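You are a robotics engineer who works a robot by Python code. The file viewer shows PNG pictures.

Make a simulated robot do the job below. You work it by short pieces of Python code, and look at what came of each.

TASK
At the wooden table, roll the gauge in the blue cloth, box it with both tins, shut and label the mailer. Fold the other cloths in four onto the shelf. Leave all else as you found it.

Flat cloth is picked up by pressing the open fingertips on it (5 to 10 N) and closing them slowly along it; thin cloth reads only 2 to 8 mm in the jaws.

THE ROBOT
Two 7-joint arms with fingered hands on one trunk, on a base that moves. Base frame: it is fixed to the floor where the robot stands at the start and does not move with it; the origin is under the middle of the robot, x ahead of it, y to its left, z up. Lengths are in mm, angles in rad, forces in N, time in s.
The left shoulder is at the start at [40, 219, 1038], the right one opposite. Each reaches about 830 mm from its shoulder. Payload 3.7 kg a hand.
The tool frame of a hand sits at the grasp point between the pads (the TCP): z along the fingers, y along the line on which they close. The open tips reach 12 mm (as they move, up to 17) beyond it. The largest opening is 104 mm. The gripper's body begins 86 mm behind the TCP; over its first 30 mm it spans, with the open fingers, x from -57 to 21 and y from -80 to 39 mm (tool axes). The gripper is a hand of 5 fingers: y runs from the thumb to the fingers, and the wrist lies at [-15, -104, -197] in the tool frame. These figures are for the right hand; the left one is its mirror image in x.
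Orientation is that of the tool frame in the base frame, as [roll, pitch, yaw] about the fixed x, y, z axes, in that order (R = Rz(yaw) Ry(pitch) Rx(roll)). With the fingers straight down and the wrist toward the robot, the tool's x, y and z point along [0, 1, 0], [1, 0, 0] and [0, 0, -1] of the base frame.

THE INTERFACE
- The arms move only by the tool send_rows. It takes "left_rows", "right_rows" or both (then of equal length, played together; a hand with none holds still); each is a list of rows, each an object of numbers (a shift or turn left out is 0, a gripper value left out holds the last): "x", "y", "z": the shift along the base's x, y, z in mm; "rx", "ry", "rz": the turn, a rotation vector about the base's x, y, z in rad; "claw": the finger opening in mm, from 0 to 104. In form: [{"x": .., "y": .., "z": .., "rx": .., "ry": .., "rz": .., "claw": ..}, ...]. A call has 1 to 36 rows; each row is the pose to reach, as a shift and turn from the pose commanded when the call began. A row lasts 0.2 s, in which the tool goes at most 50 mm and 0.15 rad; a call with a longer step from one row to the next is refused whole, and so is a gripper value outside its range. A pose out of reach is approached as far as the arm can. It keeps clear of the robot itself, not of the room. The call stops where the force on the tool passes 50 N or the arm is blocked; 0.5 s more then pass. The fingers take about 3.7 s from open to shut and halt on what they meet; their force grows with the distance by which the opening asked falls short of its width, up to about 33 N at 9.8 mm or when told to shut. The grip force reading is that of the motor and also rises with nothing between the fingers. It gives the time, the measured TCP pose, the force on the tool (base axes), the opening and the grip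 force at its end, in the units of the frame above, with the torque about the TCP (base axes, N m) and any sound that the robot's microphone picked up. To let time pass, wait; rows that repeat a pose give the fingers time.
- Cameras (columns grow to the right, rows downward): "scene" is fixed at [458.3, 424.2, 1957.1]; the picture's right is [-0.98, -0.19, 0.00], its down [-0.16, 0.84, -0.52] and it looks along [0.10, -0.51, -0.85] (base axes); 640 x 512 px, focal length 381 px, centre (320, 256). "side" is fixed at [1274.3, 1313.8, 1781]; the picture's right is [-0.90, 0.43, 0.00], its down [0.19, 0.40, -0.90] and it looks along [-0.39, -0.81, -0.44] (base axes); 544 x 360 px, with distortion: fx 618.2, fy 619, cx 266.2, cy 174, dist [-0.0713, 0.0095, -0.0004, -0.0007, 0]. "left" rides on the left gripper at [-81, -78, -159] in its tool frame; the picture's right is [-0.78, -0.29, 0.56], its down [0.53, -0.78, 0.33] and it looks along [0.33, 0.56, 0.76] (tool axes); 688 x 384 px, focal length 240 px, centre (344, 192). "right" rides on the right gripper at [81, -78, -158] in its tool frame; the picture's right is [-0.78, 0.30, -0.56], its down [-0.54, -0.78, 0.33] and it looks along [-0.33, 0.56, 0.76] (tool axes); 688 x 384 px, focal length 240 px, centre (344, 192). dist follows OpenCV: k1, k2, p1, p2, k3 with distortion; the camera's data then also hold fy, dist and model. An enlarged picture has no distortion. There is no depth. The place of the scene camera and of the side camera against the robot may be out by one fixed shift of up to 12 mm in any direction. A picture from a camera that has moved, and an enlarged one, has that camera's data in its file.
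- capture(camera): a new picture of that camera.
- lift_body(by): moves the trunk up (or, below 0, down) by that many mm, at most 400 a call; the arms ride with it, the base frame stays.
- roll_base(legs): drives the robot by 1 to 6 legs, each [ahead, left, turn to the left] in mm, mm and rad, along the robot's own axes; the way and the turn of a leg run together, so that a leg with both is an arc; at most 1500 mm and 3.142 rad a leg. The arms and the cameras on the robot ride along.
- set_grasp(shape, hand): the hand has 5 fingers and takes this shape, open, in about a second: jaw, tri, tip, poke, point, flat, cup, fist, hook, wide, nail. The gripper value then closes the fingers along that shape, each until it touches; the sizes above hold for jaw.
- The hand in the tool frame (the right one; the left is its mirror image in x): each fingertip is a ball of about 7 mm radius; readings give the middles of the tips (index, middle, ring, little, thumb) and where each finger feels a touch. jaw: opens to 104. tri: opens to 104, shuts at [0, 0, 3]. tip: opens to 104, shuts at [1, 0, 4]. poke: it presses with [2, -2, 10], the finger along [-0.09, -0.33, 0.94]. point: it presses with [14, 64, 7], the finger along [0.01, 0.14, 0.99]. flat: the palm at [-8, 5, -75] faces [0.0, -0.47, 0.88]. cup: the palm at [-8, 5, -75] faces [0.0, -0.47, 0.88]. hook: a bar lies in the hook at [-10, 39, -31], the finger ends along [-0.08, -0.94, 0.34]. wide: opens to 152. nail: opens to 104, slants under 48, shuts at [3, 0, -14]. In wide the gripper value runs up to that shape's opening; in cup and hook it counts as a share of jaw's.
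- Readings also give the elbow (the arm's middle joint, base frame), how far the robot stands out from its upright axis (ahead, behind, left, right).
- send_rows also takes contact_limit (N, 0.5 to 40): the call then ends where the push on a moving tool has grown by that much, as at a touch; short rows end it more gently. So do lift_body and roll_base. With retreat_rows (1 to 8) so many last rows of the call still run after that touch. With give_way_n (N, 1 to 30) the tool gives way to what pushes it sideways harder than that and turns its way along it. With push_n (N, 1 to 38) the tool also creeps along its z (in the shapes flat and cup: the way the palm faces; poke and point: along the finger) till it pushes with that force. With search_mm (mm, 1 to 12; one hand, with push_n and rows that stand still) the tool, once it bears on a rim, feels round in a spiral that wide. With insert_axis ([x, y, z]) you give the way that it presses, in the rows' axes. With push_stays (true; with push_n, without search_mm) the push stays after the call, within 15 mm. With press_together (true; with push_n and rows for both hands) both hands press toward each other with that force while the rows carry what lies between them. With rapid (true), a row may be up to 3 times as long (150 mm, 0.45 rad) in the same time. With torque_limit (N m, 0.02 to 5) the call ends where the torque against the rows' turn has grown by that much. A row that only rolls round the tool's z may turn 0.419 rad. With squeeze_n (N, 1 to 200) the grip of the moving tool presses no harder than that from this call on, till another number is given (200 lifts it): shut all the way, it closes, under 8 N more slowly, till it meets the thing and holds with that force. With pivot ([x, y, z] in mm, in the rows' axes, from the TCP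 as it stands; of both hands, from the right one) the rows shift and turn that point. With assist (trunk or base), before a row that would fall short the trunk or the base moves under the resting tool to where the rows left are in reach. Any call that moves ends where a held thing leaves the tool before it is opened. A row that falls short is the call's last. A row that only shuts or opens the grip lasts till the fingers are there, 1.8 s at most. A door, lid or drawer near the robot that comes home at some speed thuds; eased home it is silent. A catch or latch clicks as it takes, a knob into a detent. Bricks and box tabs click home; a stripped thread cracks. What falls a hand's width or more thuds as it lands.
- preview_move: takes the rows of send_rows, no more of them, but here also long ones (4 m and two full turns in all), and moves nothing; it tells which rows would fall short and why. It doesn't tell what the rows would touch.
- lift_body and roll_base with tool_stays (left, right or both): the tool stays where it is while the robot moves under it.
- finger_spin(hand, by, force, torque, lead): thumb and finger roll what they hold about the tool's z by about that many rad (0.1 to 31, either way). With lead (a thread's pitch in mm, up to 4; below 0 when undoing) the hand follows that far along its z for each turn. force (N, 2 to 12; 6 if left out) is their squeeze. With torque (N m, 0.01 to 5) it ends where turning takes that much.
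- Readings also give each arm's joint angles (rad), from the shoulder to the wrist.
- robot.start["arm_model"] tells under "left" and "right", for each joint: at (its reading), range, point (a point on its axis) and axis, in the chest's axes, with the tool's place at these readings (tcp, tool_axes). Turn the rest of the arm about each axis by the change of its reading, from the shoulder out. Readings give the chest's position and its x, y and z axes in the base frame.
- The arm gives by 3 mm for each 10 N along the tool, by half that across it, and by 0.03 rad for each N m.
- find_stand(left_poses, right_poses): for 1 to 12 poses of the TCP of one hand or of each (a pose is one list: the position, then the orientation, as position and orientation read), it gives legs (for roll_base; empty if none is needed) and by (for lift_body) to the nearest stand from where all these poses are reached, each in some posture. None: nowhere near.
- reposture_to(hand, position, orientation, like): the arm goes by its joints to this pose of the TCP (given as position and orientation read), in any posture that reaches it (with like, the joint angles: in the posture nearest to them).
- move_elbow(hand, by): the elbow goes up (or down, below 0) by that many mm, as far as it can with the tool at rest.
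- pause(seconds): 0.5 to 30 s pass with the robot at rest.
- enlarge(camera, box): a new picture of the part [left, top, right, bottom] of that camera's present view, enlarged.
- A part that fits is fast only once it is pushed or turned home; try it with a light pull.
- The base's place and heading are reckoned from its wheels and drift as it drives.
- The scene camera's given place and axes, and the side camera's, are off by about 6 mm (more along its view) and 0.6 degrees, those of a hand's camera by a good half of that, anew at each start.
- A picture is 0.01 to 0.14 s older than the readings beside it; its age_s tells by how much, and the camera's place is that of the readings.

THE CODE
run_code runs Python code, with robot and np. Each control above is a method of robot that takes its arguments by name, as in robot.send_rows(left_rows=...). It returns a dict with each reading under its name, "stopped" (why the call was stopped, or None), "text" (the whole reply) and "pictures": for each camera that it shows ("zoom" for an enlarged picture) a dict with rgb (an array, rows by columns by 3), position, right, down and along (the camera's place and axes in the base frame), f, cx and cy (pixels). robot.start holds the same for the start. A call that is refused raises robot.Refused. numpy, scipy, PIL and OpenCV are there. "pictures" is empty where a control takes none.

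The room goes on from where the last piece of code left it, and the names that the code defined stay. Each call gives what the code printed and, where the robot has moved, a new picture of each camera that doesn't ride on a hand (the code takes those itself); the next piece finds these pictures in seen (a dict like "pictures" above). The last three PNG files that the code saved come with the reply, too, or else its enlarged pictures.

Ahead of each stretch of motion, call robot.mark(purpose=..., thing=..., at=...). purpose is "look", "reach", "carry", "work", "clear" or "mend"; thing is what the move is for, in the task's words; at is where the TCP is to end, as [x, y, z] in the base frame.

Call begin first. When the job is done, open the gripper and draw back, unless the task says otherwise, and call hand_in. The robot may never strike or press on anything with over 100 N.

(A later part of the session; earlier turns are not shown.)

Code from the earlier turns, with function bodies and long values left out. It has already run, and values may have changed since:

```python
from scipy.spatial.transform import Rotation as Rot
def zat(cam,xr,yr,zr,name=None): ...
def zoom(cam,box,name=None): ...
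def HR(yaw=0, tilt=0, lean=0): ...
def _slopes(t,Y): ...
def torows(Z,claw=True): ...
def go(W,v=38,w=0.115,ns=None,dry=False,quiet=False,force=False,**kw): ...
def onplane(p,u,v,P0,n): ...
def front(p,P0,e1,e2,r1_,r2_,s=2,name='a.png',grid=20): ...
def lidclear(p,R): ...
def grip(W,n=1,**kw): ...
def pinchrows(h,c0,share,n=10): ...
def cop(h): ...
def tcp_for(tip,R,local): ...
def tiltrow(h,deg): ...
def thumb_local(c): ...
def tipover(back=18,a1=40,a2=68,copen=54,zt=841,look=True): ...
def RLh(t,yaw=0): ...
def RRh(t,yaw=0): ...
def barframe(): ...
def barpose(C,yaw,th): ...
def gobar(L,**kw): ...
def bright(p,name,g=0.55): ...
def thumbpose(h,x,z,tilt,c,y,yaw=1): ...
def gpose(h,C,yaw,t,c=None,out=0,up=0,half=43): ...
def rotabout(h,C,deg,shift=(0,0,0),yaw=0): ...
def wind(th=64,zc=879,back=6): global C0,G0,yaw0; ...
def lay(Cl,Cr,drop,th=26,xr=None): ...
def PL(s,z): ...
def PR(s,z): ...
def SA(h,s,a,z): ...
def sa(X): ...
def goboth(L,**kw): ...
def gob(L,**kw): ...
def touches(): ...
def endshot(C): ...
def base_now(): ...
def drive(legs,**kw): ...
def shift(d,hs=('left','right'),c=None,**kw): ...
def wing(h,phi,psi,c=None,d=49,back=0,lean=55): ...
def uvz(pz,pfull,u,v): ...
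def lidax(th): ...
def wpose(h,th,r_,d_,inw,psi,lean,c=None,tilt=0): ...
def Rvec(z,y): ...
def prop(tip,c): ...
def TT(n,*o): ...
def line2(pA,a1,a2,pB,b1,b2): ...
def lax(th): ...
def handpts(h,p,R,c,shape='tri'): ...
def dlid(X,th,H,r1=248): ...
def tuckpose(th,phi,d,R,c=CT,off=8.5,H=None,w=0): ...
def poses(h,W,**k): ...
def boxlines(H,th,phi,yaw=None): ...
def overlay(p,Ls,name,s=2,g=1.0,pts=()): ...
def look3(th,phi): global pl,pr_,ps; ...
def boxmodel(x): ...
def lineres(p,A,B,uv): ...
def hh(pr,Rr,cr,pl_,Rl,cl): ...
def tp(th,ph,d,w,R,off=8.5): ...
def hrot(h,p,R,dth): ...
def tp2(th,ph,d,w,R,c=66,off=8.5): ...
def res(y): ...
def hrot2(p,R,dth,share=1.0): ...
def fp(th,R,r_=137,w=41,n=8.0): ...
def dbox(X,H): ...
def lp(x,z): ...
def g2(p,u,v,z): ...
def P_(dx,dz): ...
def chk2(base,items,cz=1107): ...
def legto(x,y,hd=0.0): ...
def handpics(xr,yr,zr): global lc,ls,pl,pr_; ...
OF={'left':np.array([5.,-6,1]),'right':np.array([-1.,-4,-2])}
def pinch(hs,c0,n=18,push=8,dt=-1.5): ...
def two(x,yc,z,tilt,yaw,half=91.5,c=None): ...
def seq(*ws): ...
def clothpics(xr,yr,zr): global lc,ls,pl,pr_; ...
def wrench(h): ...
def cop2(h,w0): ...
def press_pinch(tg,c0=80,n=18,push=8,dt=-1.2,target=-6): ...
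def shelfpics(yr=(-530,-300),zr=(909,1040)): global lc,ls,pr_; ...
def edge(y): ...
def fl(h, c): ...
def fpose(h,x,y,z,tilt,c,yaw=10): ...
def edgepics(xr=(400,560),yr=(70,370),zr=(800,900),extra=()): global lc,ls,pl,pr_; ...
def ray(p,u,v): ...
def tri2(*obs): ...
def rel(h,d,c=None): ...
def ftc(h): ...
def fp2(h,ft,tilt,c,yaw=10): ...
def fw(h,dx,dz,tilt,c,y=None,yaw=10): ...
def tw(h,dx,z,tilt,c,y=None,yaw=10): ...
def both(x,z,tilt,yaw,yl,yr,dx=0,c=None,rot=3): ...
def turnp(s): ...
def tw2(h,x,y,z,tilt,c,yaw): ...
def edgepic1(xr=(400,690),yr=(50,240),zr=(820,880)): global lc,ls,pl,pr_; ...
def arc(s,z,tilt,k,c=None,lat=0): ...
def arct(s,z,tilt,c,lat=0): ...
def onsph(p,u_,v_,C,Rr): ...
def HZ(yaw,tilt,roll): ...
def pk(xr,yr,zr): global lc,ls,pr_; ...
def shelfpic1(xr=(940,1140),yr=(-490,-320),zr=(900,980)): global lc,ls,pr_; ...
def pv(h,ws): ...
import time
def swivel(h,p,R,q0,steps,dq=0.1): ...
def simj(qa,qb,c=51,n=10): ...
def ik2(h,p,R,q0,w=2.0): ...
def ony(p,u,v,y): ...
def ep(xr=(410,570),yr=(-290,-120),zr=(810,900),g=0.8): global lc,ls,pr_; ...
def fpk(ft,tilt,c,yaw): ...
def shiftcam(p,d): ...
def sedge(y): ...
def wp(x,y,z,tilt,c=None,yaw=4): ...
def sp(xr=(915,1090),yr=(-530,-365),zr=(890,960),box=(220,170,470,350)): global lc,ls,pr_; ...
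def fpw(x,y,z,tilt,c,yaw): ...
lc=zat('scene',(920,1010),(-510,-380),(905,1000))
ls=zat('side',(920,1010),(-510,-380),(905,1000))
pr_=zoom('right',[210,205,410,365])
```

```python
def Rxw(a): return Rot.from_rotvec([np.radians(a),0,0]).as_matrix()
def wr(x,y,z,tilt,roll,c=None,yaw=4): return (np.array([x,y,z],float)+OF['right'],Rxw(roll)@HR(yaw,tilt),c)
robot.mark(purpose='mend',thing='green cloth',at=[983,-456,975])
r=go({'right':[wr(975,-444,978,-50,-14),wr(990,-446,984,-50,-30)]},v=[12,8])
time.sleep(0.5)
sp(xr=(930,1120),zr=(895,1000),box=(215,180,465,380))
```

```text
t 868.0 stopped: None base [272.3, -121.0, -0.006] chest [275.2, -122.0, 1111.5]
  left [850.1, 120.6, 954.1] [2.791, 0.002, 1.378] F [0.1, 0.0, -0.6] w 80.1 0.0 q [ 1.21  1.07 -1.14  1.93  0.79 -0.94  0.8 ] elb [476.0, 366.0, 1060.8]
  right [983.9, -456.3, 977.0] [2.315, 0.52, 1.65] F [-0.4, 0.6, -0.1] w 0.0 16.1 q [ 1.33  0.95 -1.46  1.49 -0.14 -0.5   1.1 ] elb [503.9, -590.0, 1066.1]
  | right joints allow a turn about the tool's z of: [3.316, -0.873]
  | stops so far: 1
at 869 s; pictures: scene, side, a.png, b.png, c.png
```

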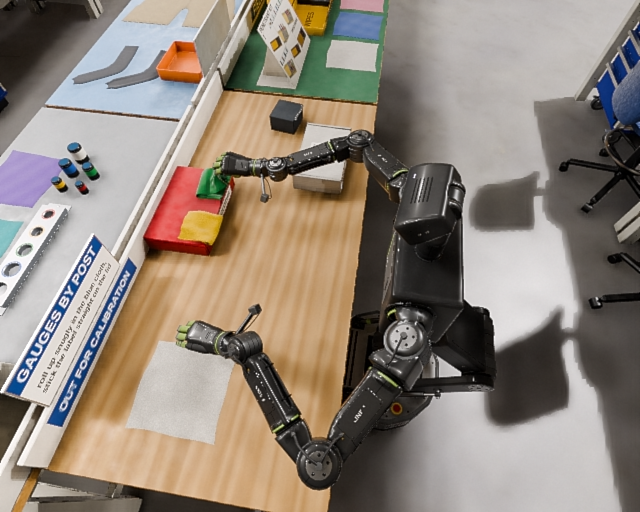

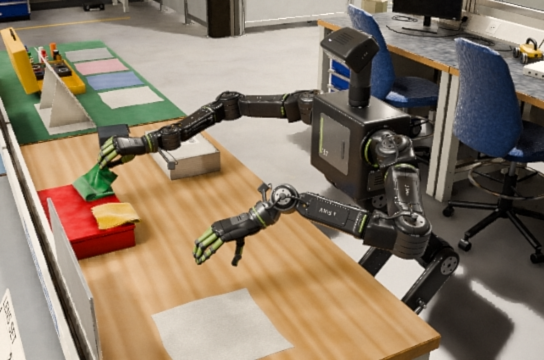

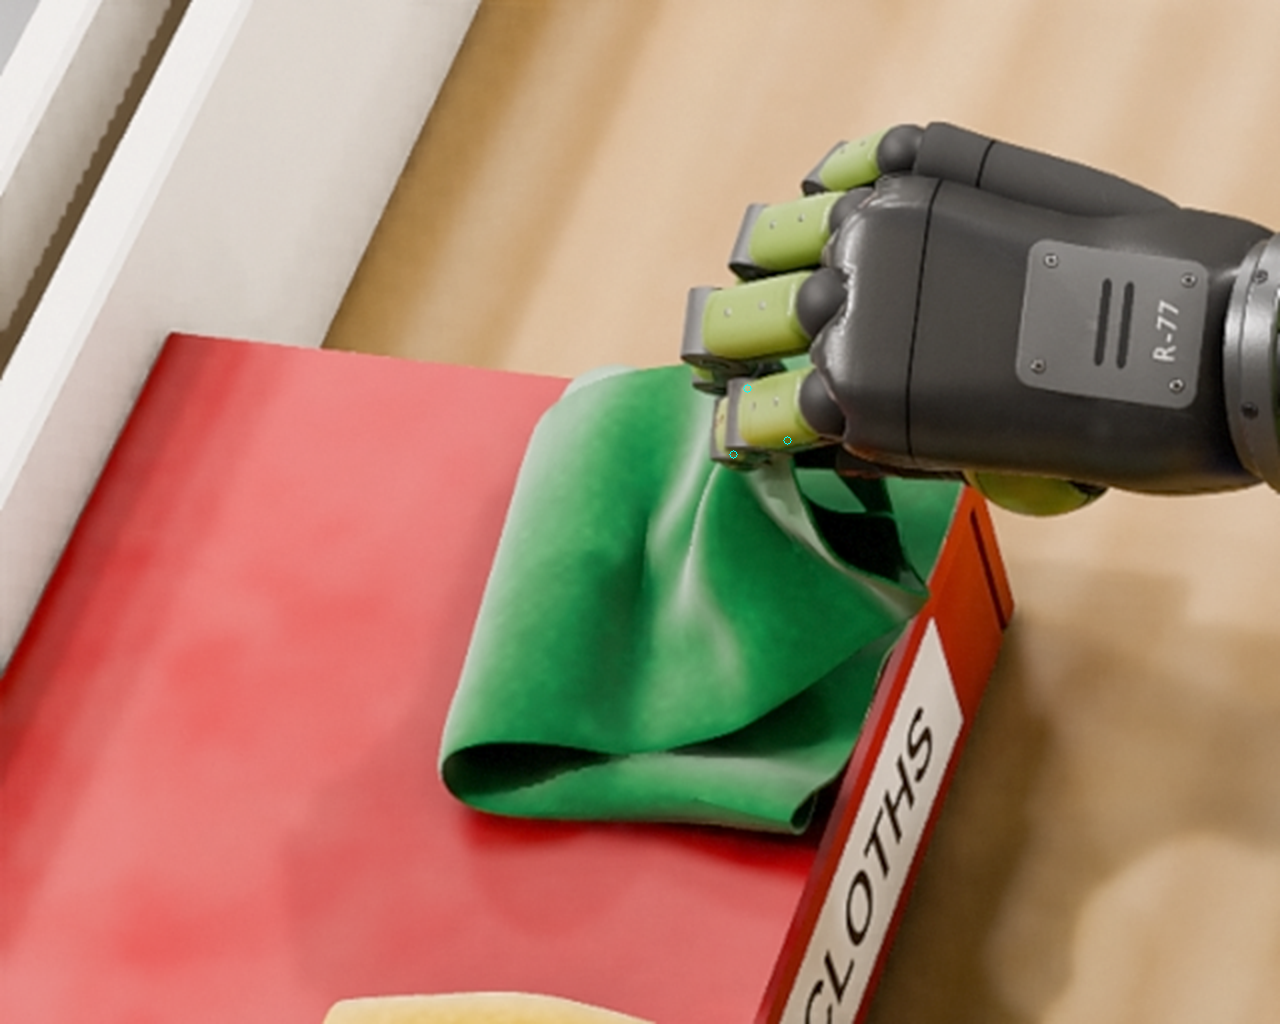

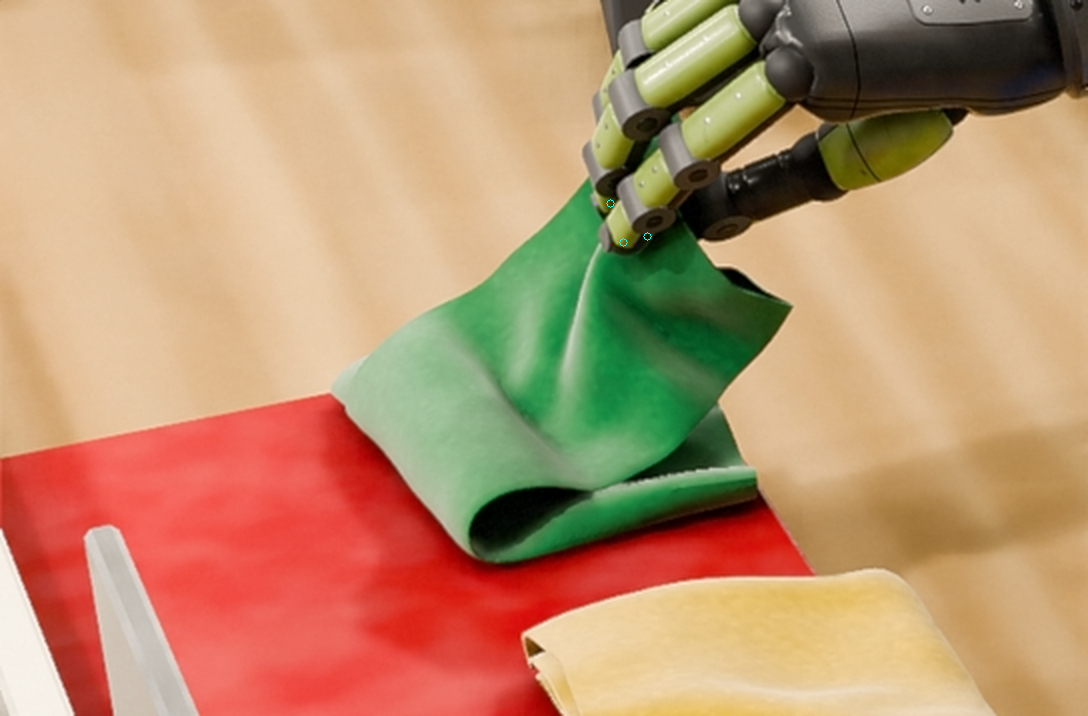

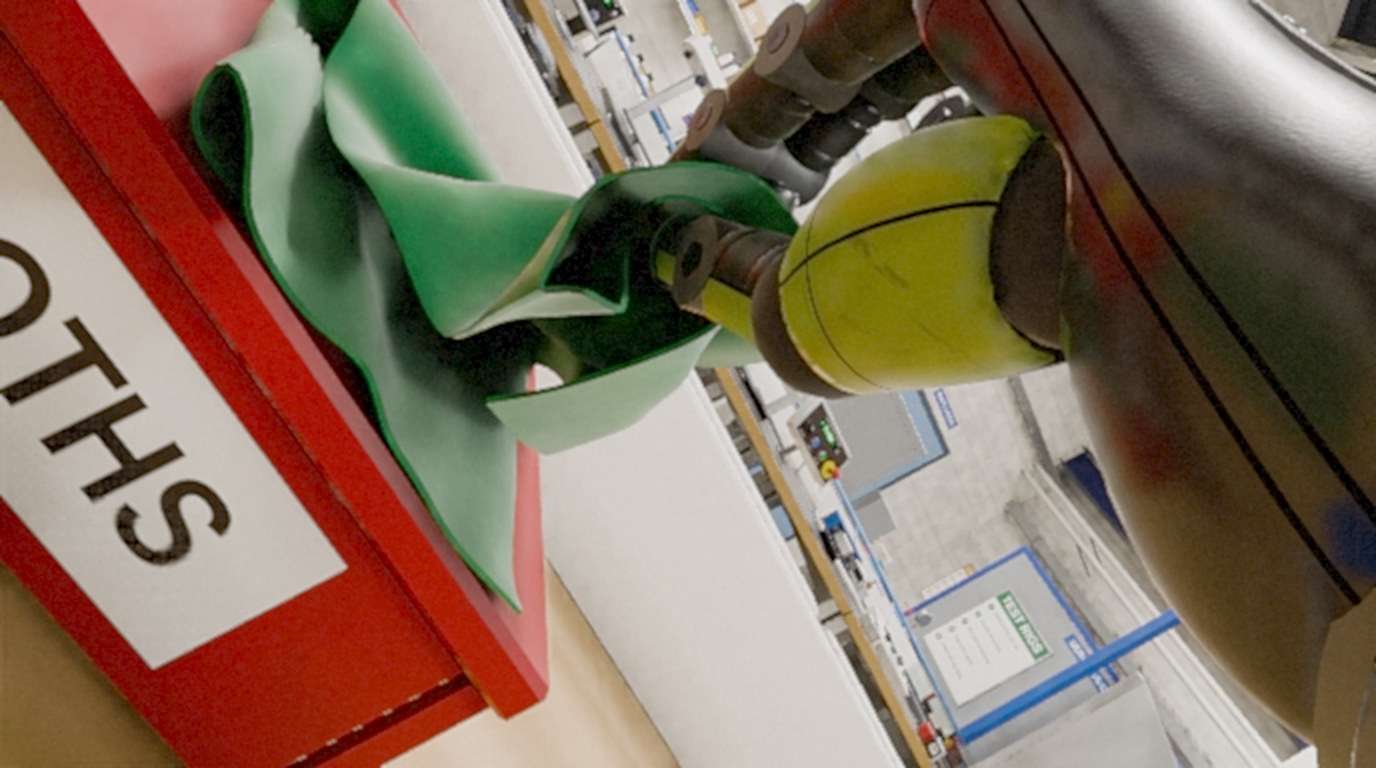

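```python
robot.mark(purpose='work',thing='green cloth',at=[968,-449,958])
r=go({'right':[wr(1012,-441,1030,-44,-20),wr(1050,-438,1040,-40,-12),wr(1038,-439,1008,-42,-12),wr(998,-440,988,-47,-14),wr(976,-441,965,-50,-14)]},v=[18,16,14,14,12])
time.sleep(0.5)
sp(xr=(930,1120),zr=(895,1000),box=(215,180,465,380))
```

```text
t 872.3 stopped: None base [272.3, -121.0, -0.006] chest [275.0, -122.2, 1111.1]
  left [850.0, 120.6, 954.0] [2.791, 0.002, 1.378] F [0.2, -0.1, -0.5] w 80.1 0.1 q [ 1.21  1.07 -1.15  1.93  0.8  -0.94  0.8 ] elb [476.0, 366.0, 1060.8]
  right [969.4, -451.5, 958.6] [2.29, 0.238, 1.637] F [0.0, 0.6, -0.1] w 0.0 16.3 q [ 1.12  0.97 -1.23  1.53 -0.19 -0.46  1.3 ] elb [486.0, -594.9, 1031.9]
  | right joints allow a turn about the tool's z of: [3.665, -5.236]
  | stops so far: 1
at 872 s; pictures: scene, side, a.png, b.png, c.png
```

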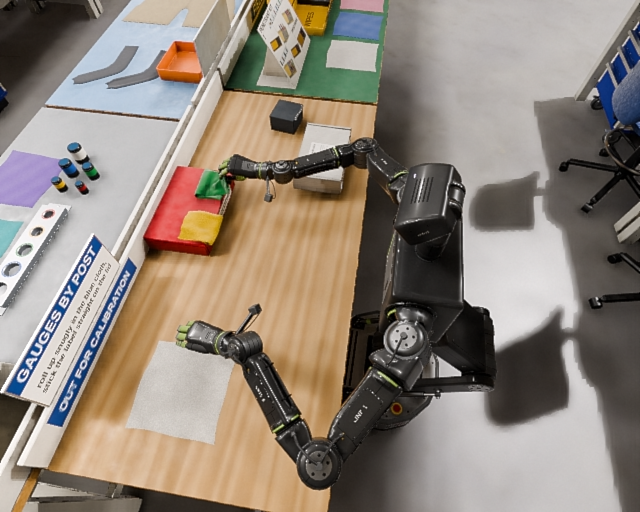

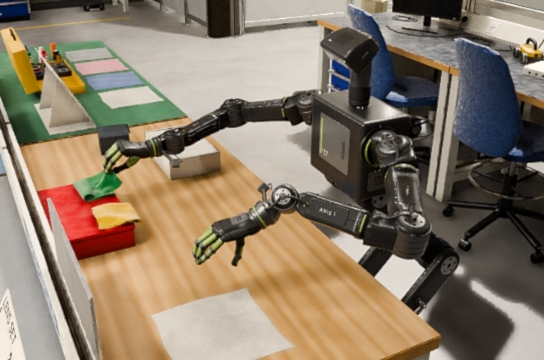

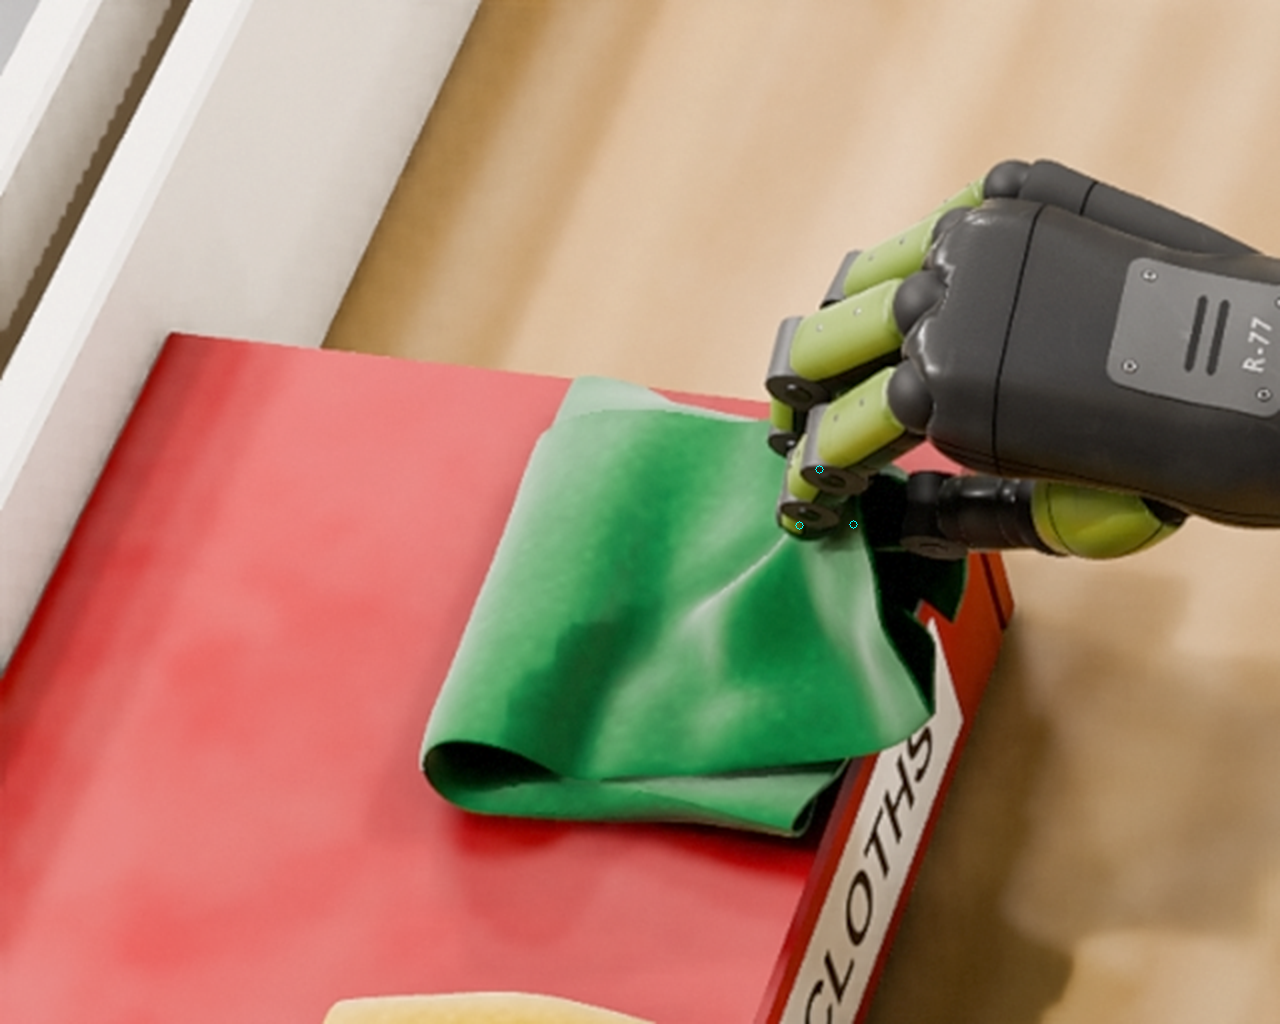

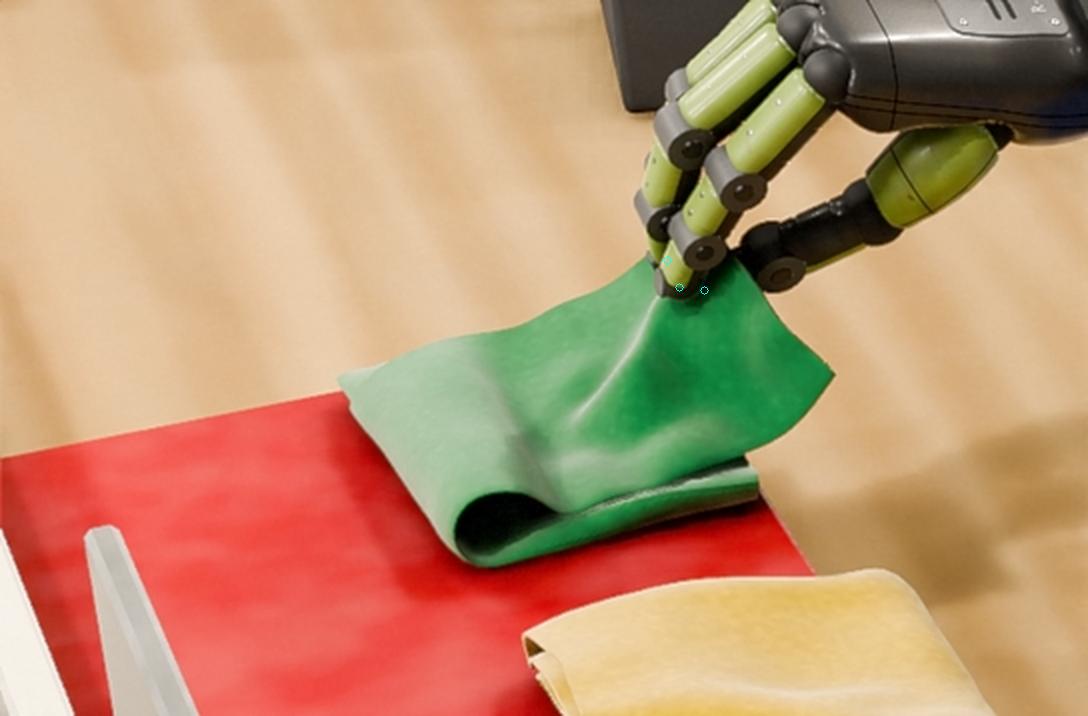

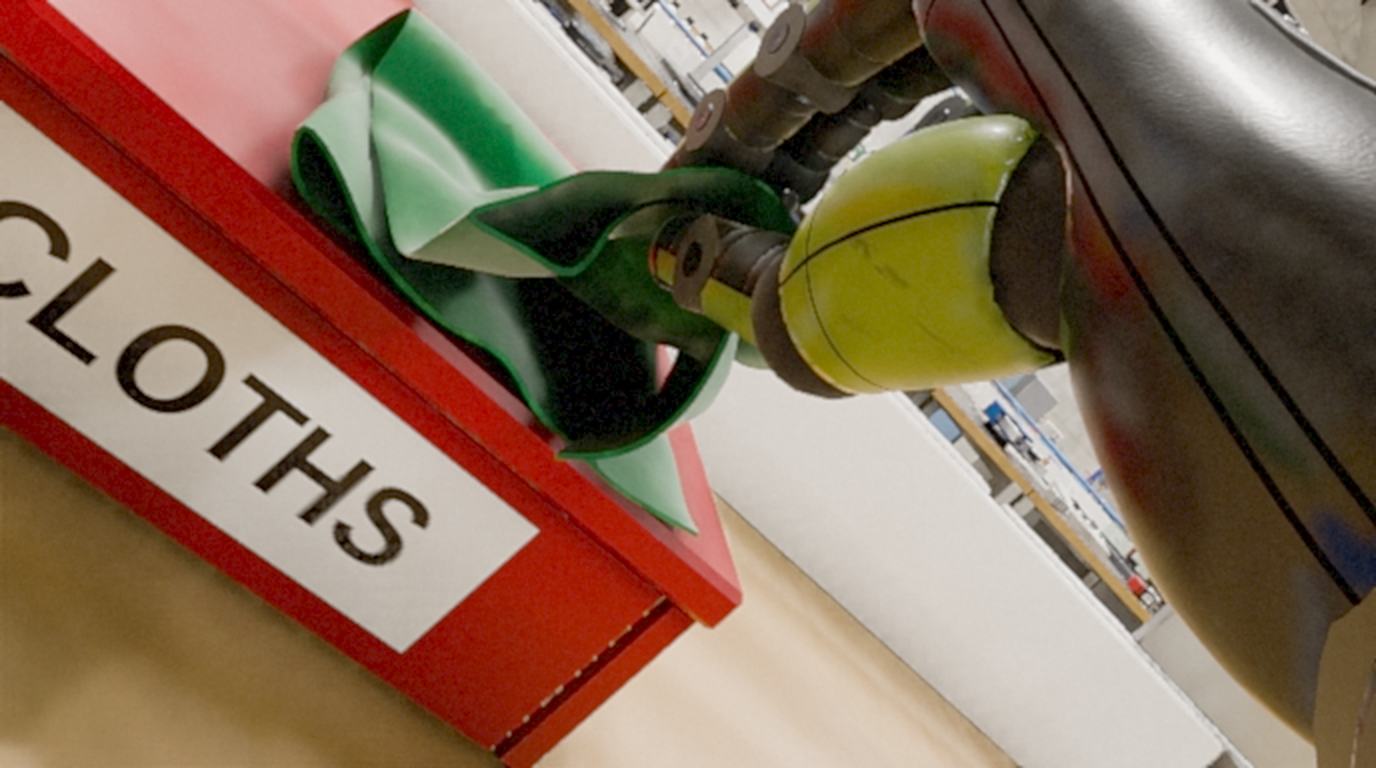

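```python
Q={}
for nm,a,b in[('bottom end L',(797,833),(757,497)),('loop bottom',(470,810),(480,566)),('far',(423,768),(454,530)),('loop top',(470,741),(505,491)),('valley',(570,778),(560,511)),('bend',(850,757),(770,445)),('top L',(934,713),(835,374)),('far R',(578,378),(338,378))]:
    X,e=tri2((lc,*a),(ls,*b));Q[nm]=X;print(nm,X.round(),e)
k=['bottom end L','loop bottom','far','loop top','valley','bend','top L'];print([round(float(np.linalg.norm(Q[a]-Q[b]))) for a,b in zip(k[:-1],k[1:])])
print(tri2((lc,950,620),(shiftcam(pr_,OF['right']),558,455)))
print(tri2((lc,797,833),(shiftcam(pr_,OF['right']),293,160)))
```

```text
bottom end L [ 977. -380.  916.] [0.2, 0.2]
loop bottom [1062. -376.  912.] [1.2, 1.2]
far [1068. -374.  927.] [0.5, 0.5]
loop top [1053. -375.  937.] [0.9, 0.9]
valley [1035. -382.  922.] [0.9, 0.9]
bend [ 968. -399.  923.] [0.6, 0.6]
top L [ 944. -403.  941.] [0.0, 0.0]
far R [1081. -513.  919.] [0.1, 0.1]
[85, 17, 19, 24, 69, 30]
(array([ 962.89, -452.73,  913.02]), [2.4, 2.4])
(array([ 975.87, -377.09,  915.62]), [2.4, 2.4])
at 872 s; pictures: none, as the robot has not moved
```

```python
robot.mark(purpose='work',thing='green cloth',at=[984,-444,926])
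r=go({'right':[wr(979,-440,946,-51,-10),wr(986,-436,935,-52,-5),wr(992,-434,932,-53,0)]},v=[8,6,5])
time.sleep(0.5)
sp(xr=(930,1120),zr=(895,970),box=(215,150,465,350))
```

```text
t 874.2 stopped: None base [272.3, -121.0, -0.006] chest [275.1, -122.0, 1112.0]
  left [850.0, 120.7, 954.0] [2.791, 0.002, 1.378] F [0.3, -0.1, -0.4] w 80.1 0.0 q [ 1.21  1.07 -1.15  1.93  0.79 -0.94  0.8 ] elb [476.0, 366.0, 1060.8]
  right [985.3, -444.2, 924.6] [2.225, -0.003, 1.639] F [-0.1, 0.6, 0.3] w 0.0 15.8 q [ 0.88  0.85 -0.96  1.38 -0.5  -0.33  1.64] elb [488.3, -569.9, 980.1]
  | right joints allow a turn about the tool's z of: [3.491, -5.236]
  | stops so far: 1
at 874 s; pictures: scene, side, a.png, b.png, c.png
```

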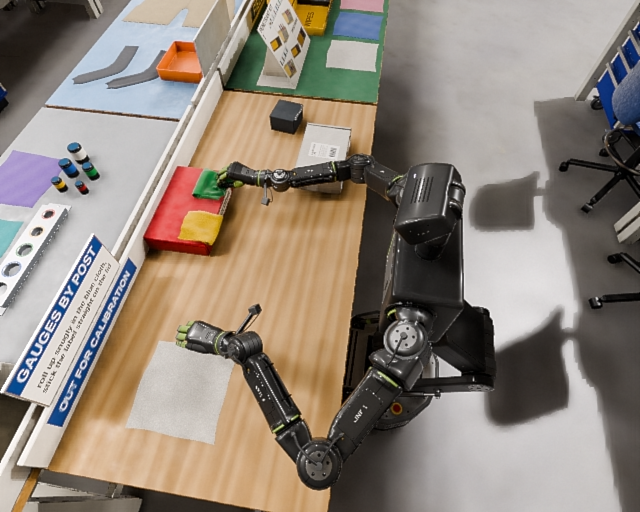

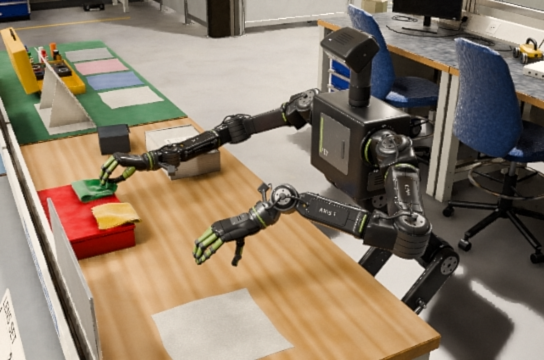

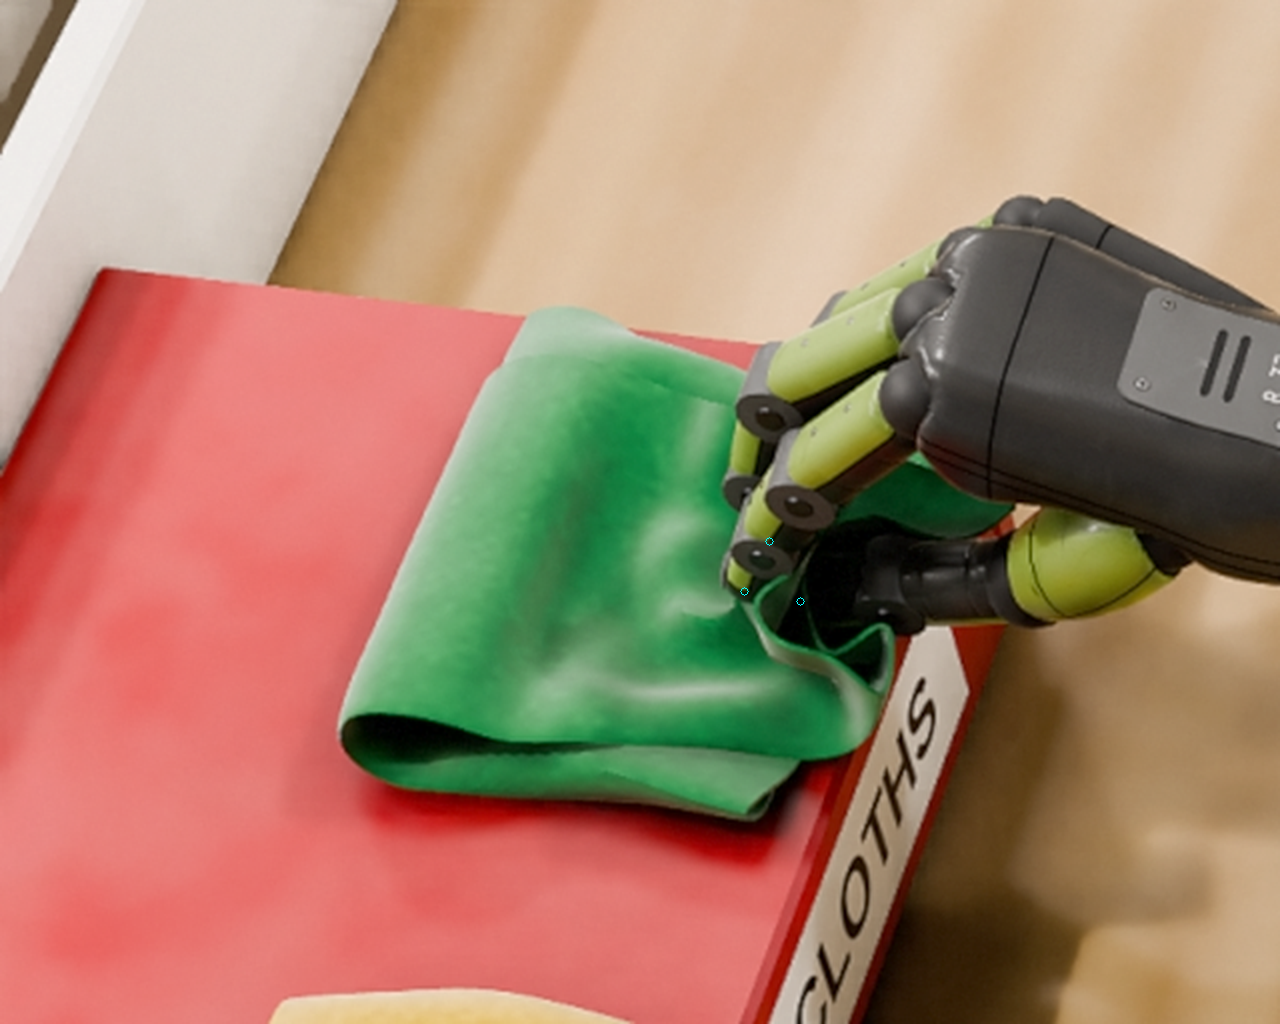

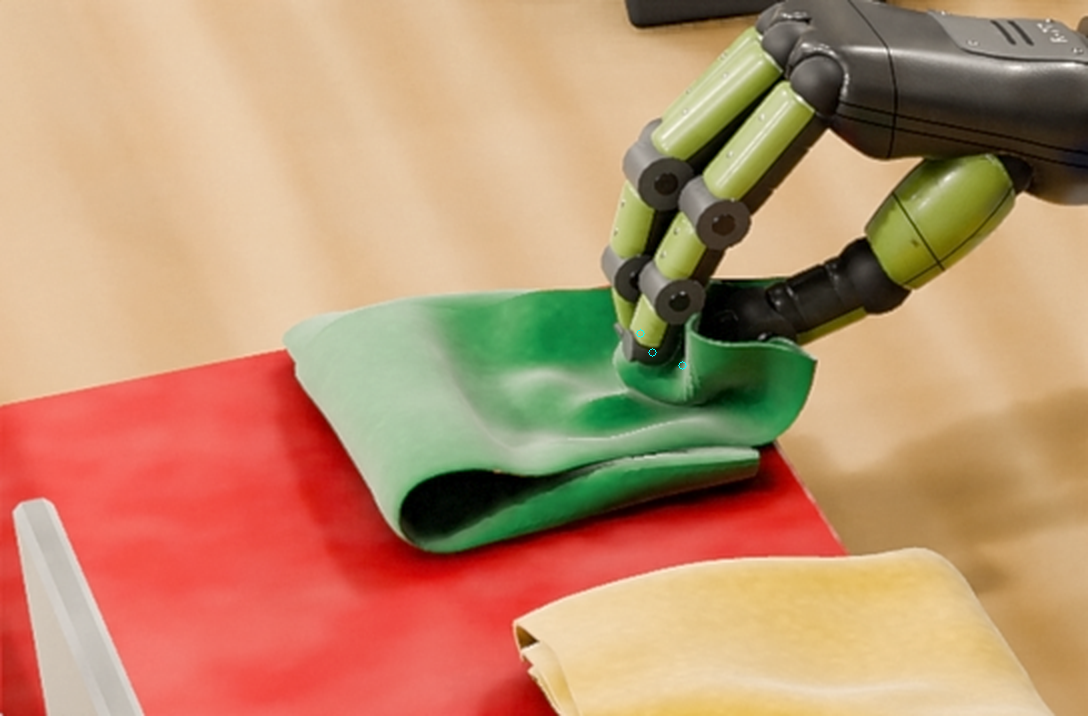

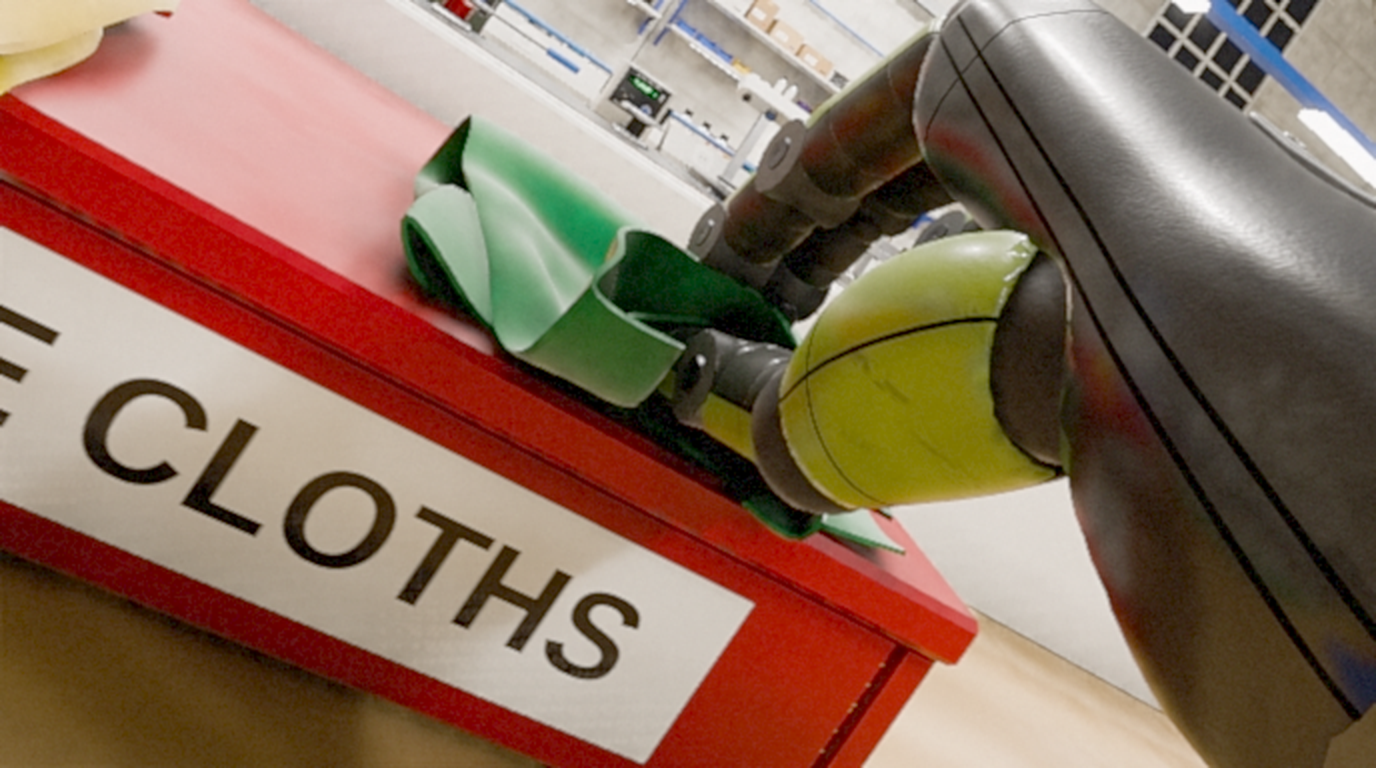

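```python
Q={}
for nm,a,b in[('bottom end L',(757,819),(757,475)),('loop bottom',(400,788),(435,553)),('far',(341,737),(400,520)),('loop top',(390,713),(455,470)),('valley',(520,741),(540,476)),('bend',(835,759),(765,445)),('top L',(872,690),(815,360)),('far R',(535,310),(285,335))]:
    X,e=tri2((lc,*a),(ls,*b));Q[nm]=X;print(nm,X.round(),e)
k=['bottom end L','loop bottom','far','loop top','valley','bend','top L'];print([round(float(np.linalg.norm(Q[a]-Q[b]))) for a,b in zip(k[:-1],k[1:])])
pr_=zoom('right',[310,200,410,310]);overlay(pr_,[],'c.png',g=0.45)
lc=zat('scene',(950,1020),(-510,-390),(909,945));overlay(lc,[],'a.png',g=0.5)
```

```text
bottom end L [ 984. -378.  915.] [0.0, 0.0]
loop bottom [1069. -376.  910.] [1.4, 1.4]
far [1078. -376.  924.] [0.3, 0.3]
loop top [1063. -375.  936.] [0.6, 0.6]
valley [1039. -383.  924.] [0.7, 0.7]
bend [ 976. -403.  910.] [1.0, 1.0]
top L [ 961. -403.  934.] [0.7, 0.7]
far R [1085. -516.  917.] [0.1, 0.1]
[86, 16, 20, 27, 68, 28]
at 874 s; pictures: c.png, a.png
```

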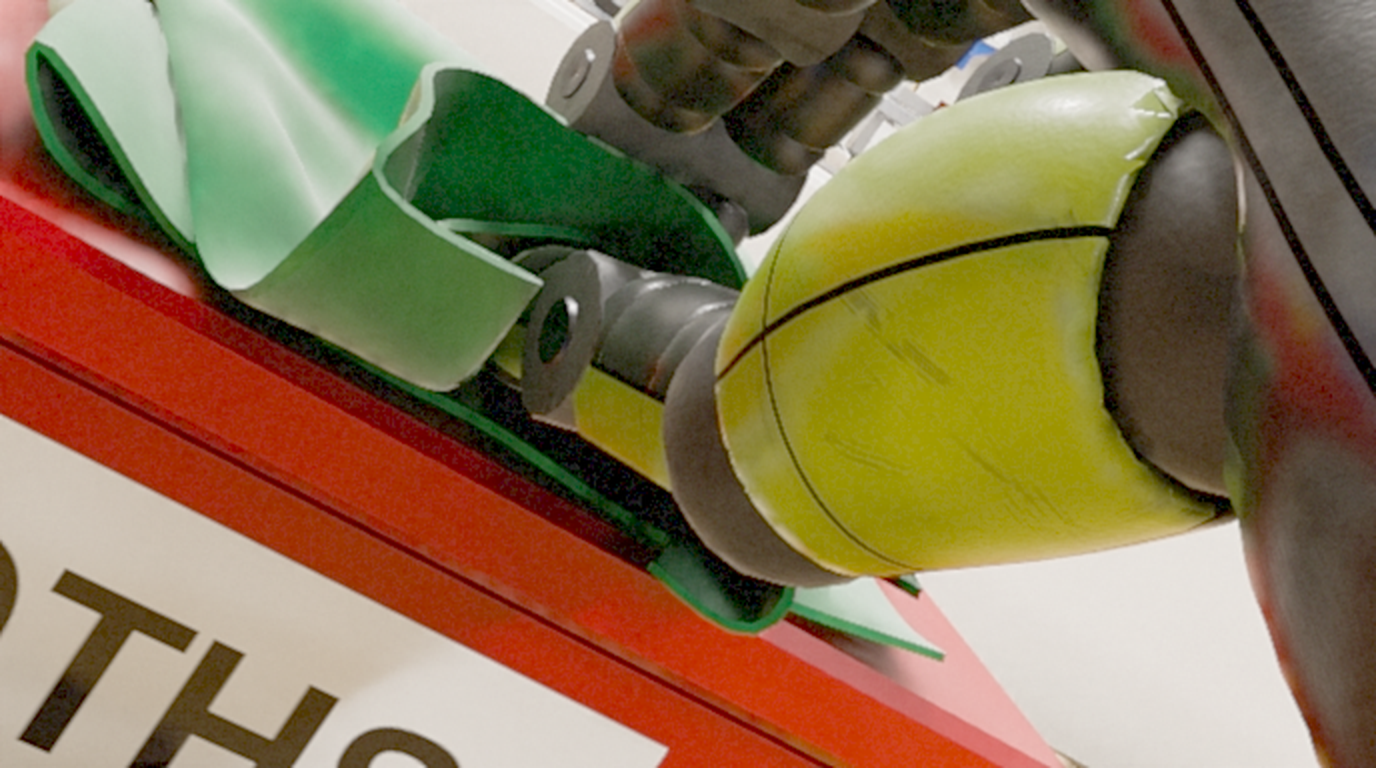

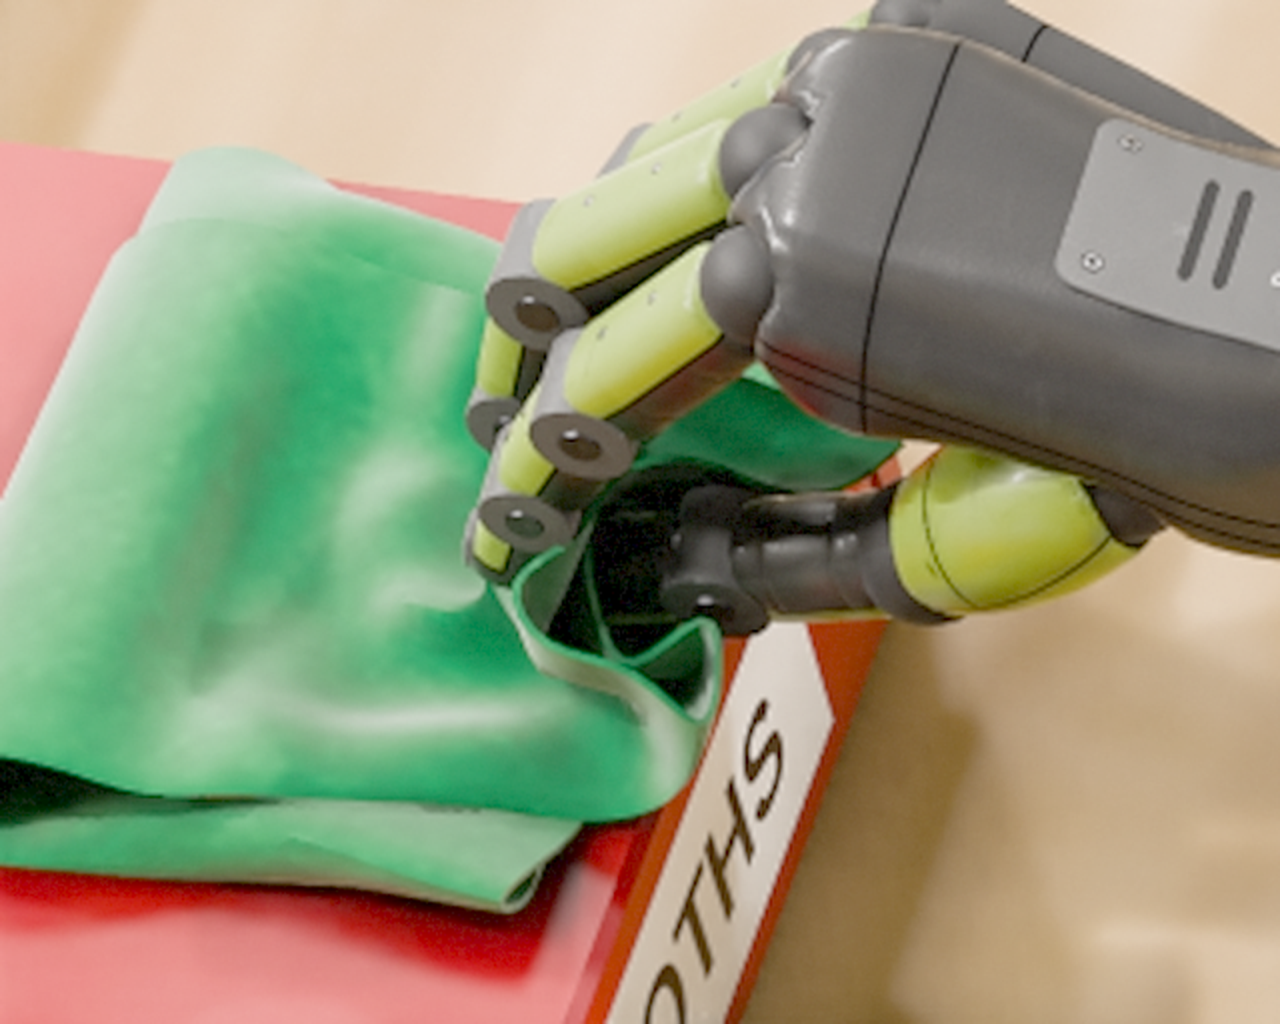

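```python
robot.mark(purpose='mend',thing='green cloth',at=[1028,-444,957])
r=go({'right':[wp(1003,-434,978,-46),wp(1032,-434,1028,-38),wp(1066,-434,1036,-33),wp(1070,-434,1002,-31),wp(1056,-434,976,-28),wp(1036,-434,964,-26)]},v=[18,20,16,14,12,10])
time.sleep(0.5)
sp(xr=(950,1140),zr=(895,990),box=(200,170,450,380))
```

```text
t 878.3 stopped: None base [272.3, -121.0, -0.006] chest [275.6, -122.0, 1111.2]
  left [850.0, 120.8, 954.0] [2.791, 0.002, 1.378] F [0.2, 0.0, -0.6] w 80.1 0.1 q [ 1.22  1.08 -1.15  1.93  0.8  -0.94  0.8 ] elb [476.0, 366.0, 1060.8]
  right [1029.5, -445.3, 957.4] [2.695, 0.002, 1.634] F [-0.2, 1.1, -0.2] w 0.0 15.7 q [ 1.78  0.66 -2.11  1.01  1.32 -0.29  0.68] elb [567.0, -524.0, 1156.2]
  | right joints allow a turn about the tool's z of: [0.0, 0.0]
  | stops so far: 1
at 878 s; pictures: scene, side, a.png, b.png, c.png
```

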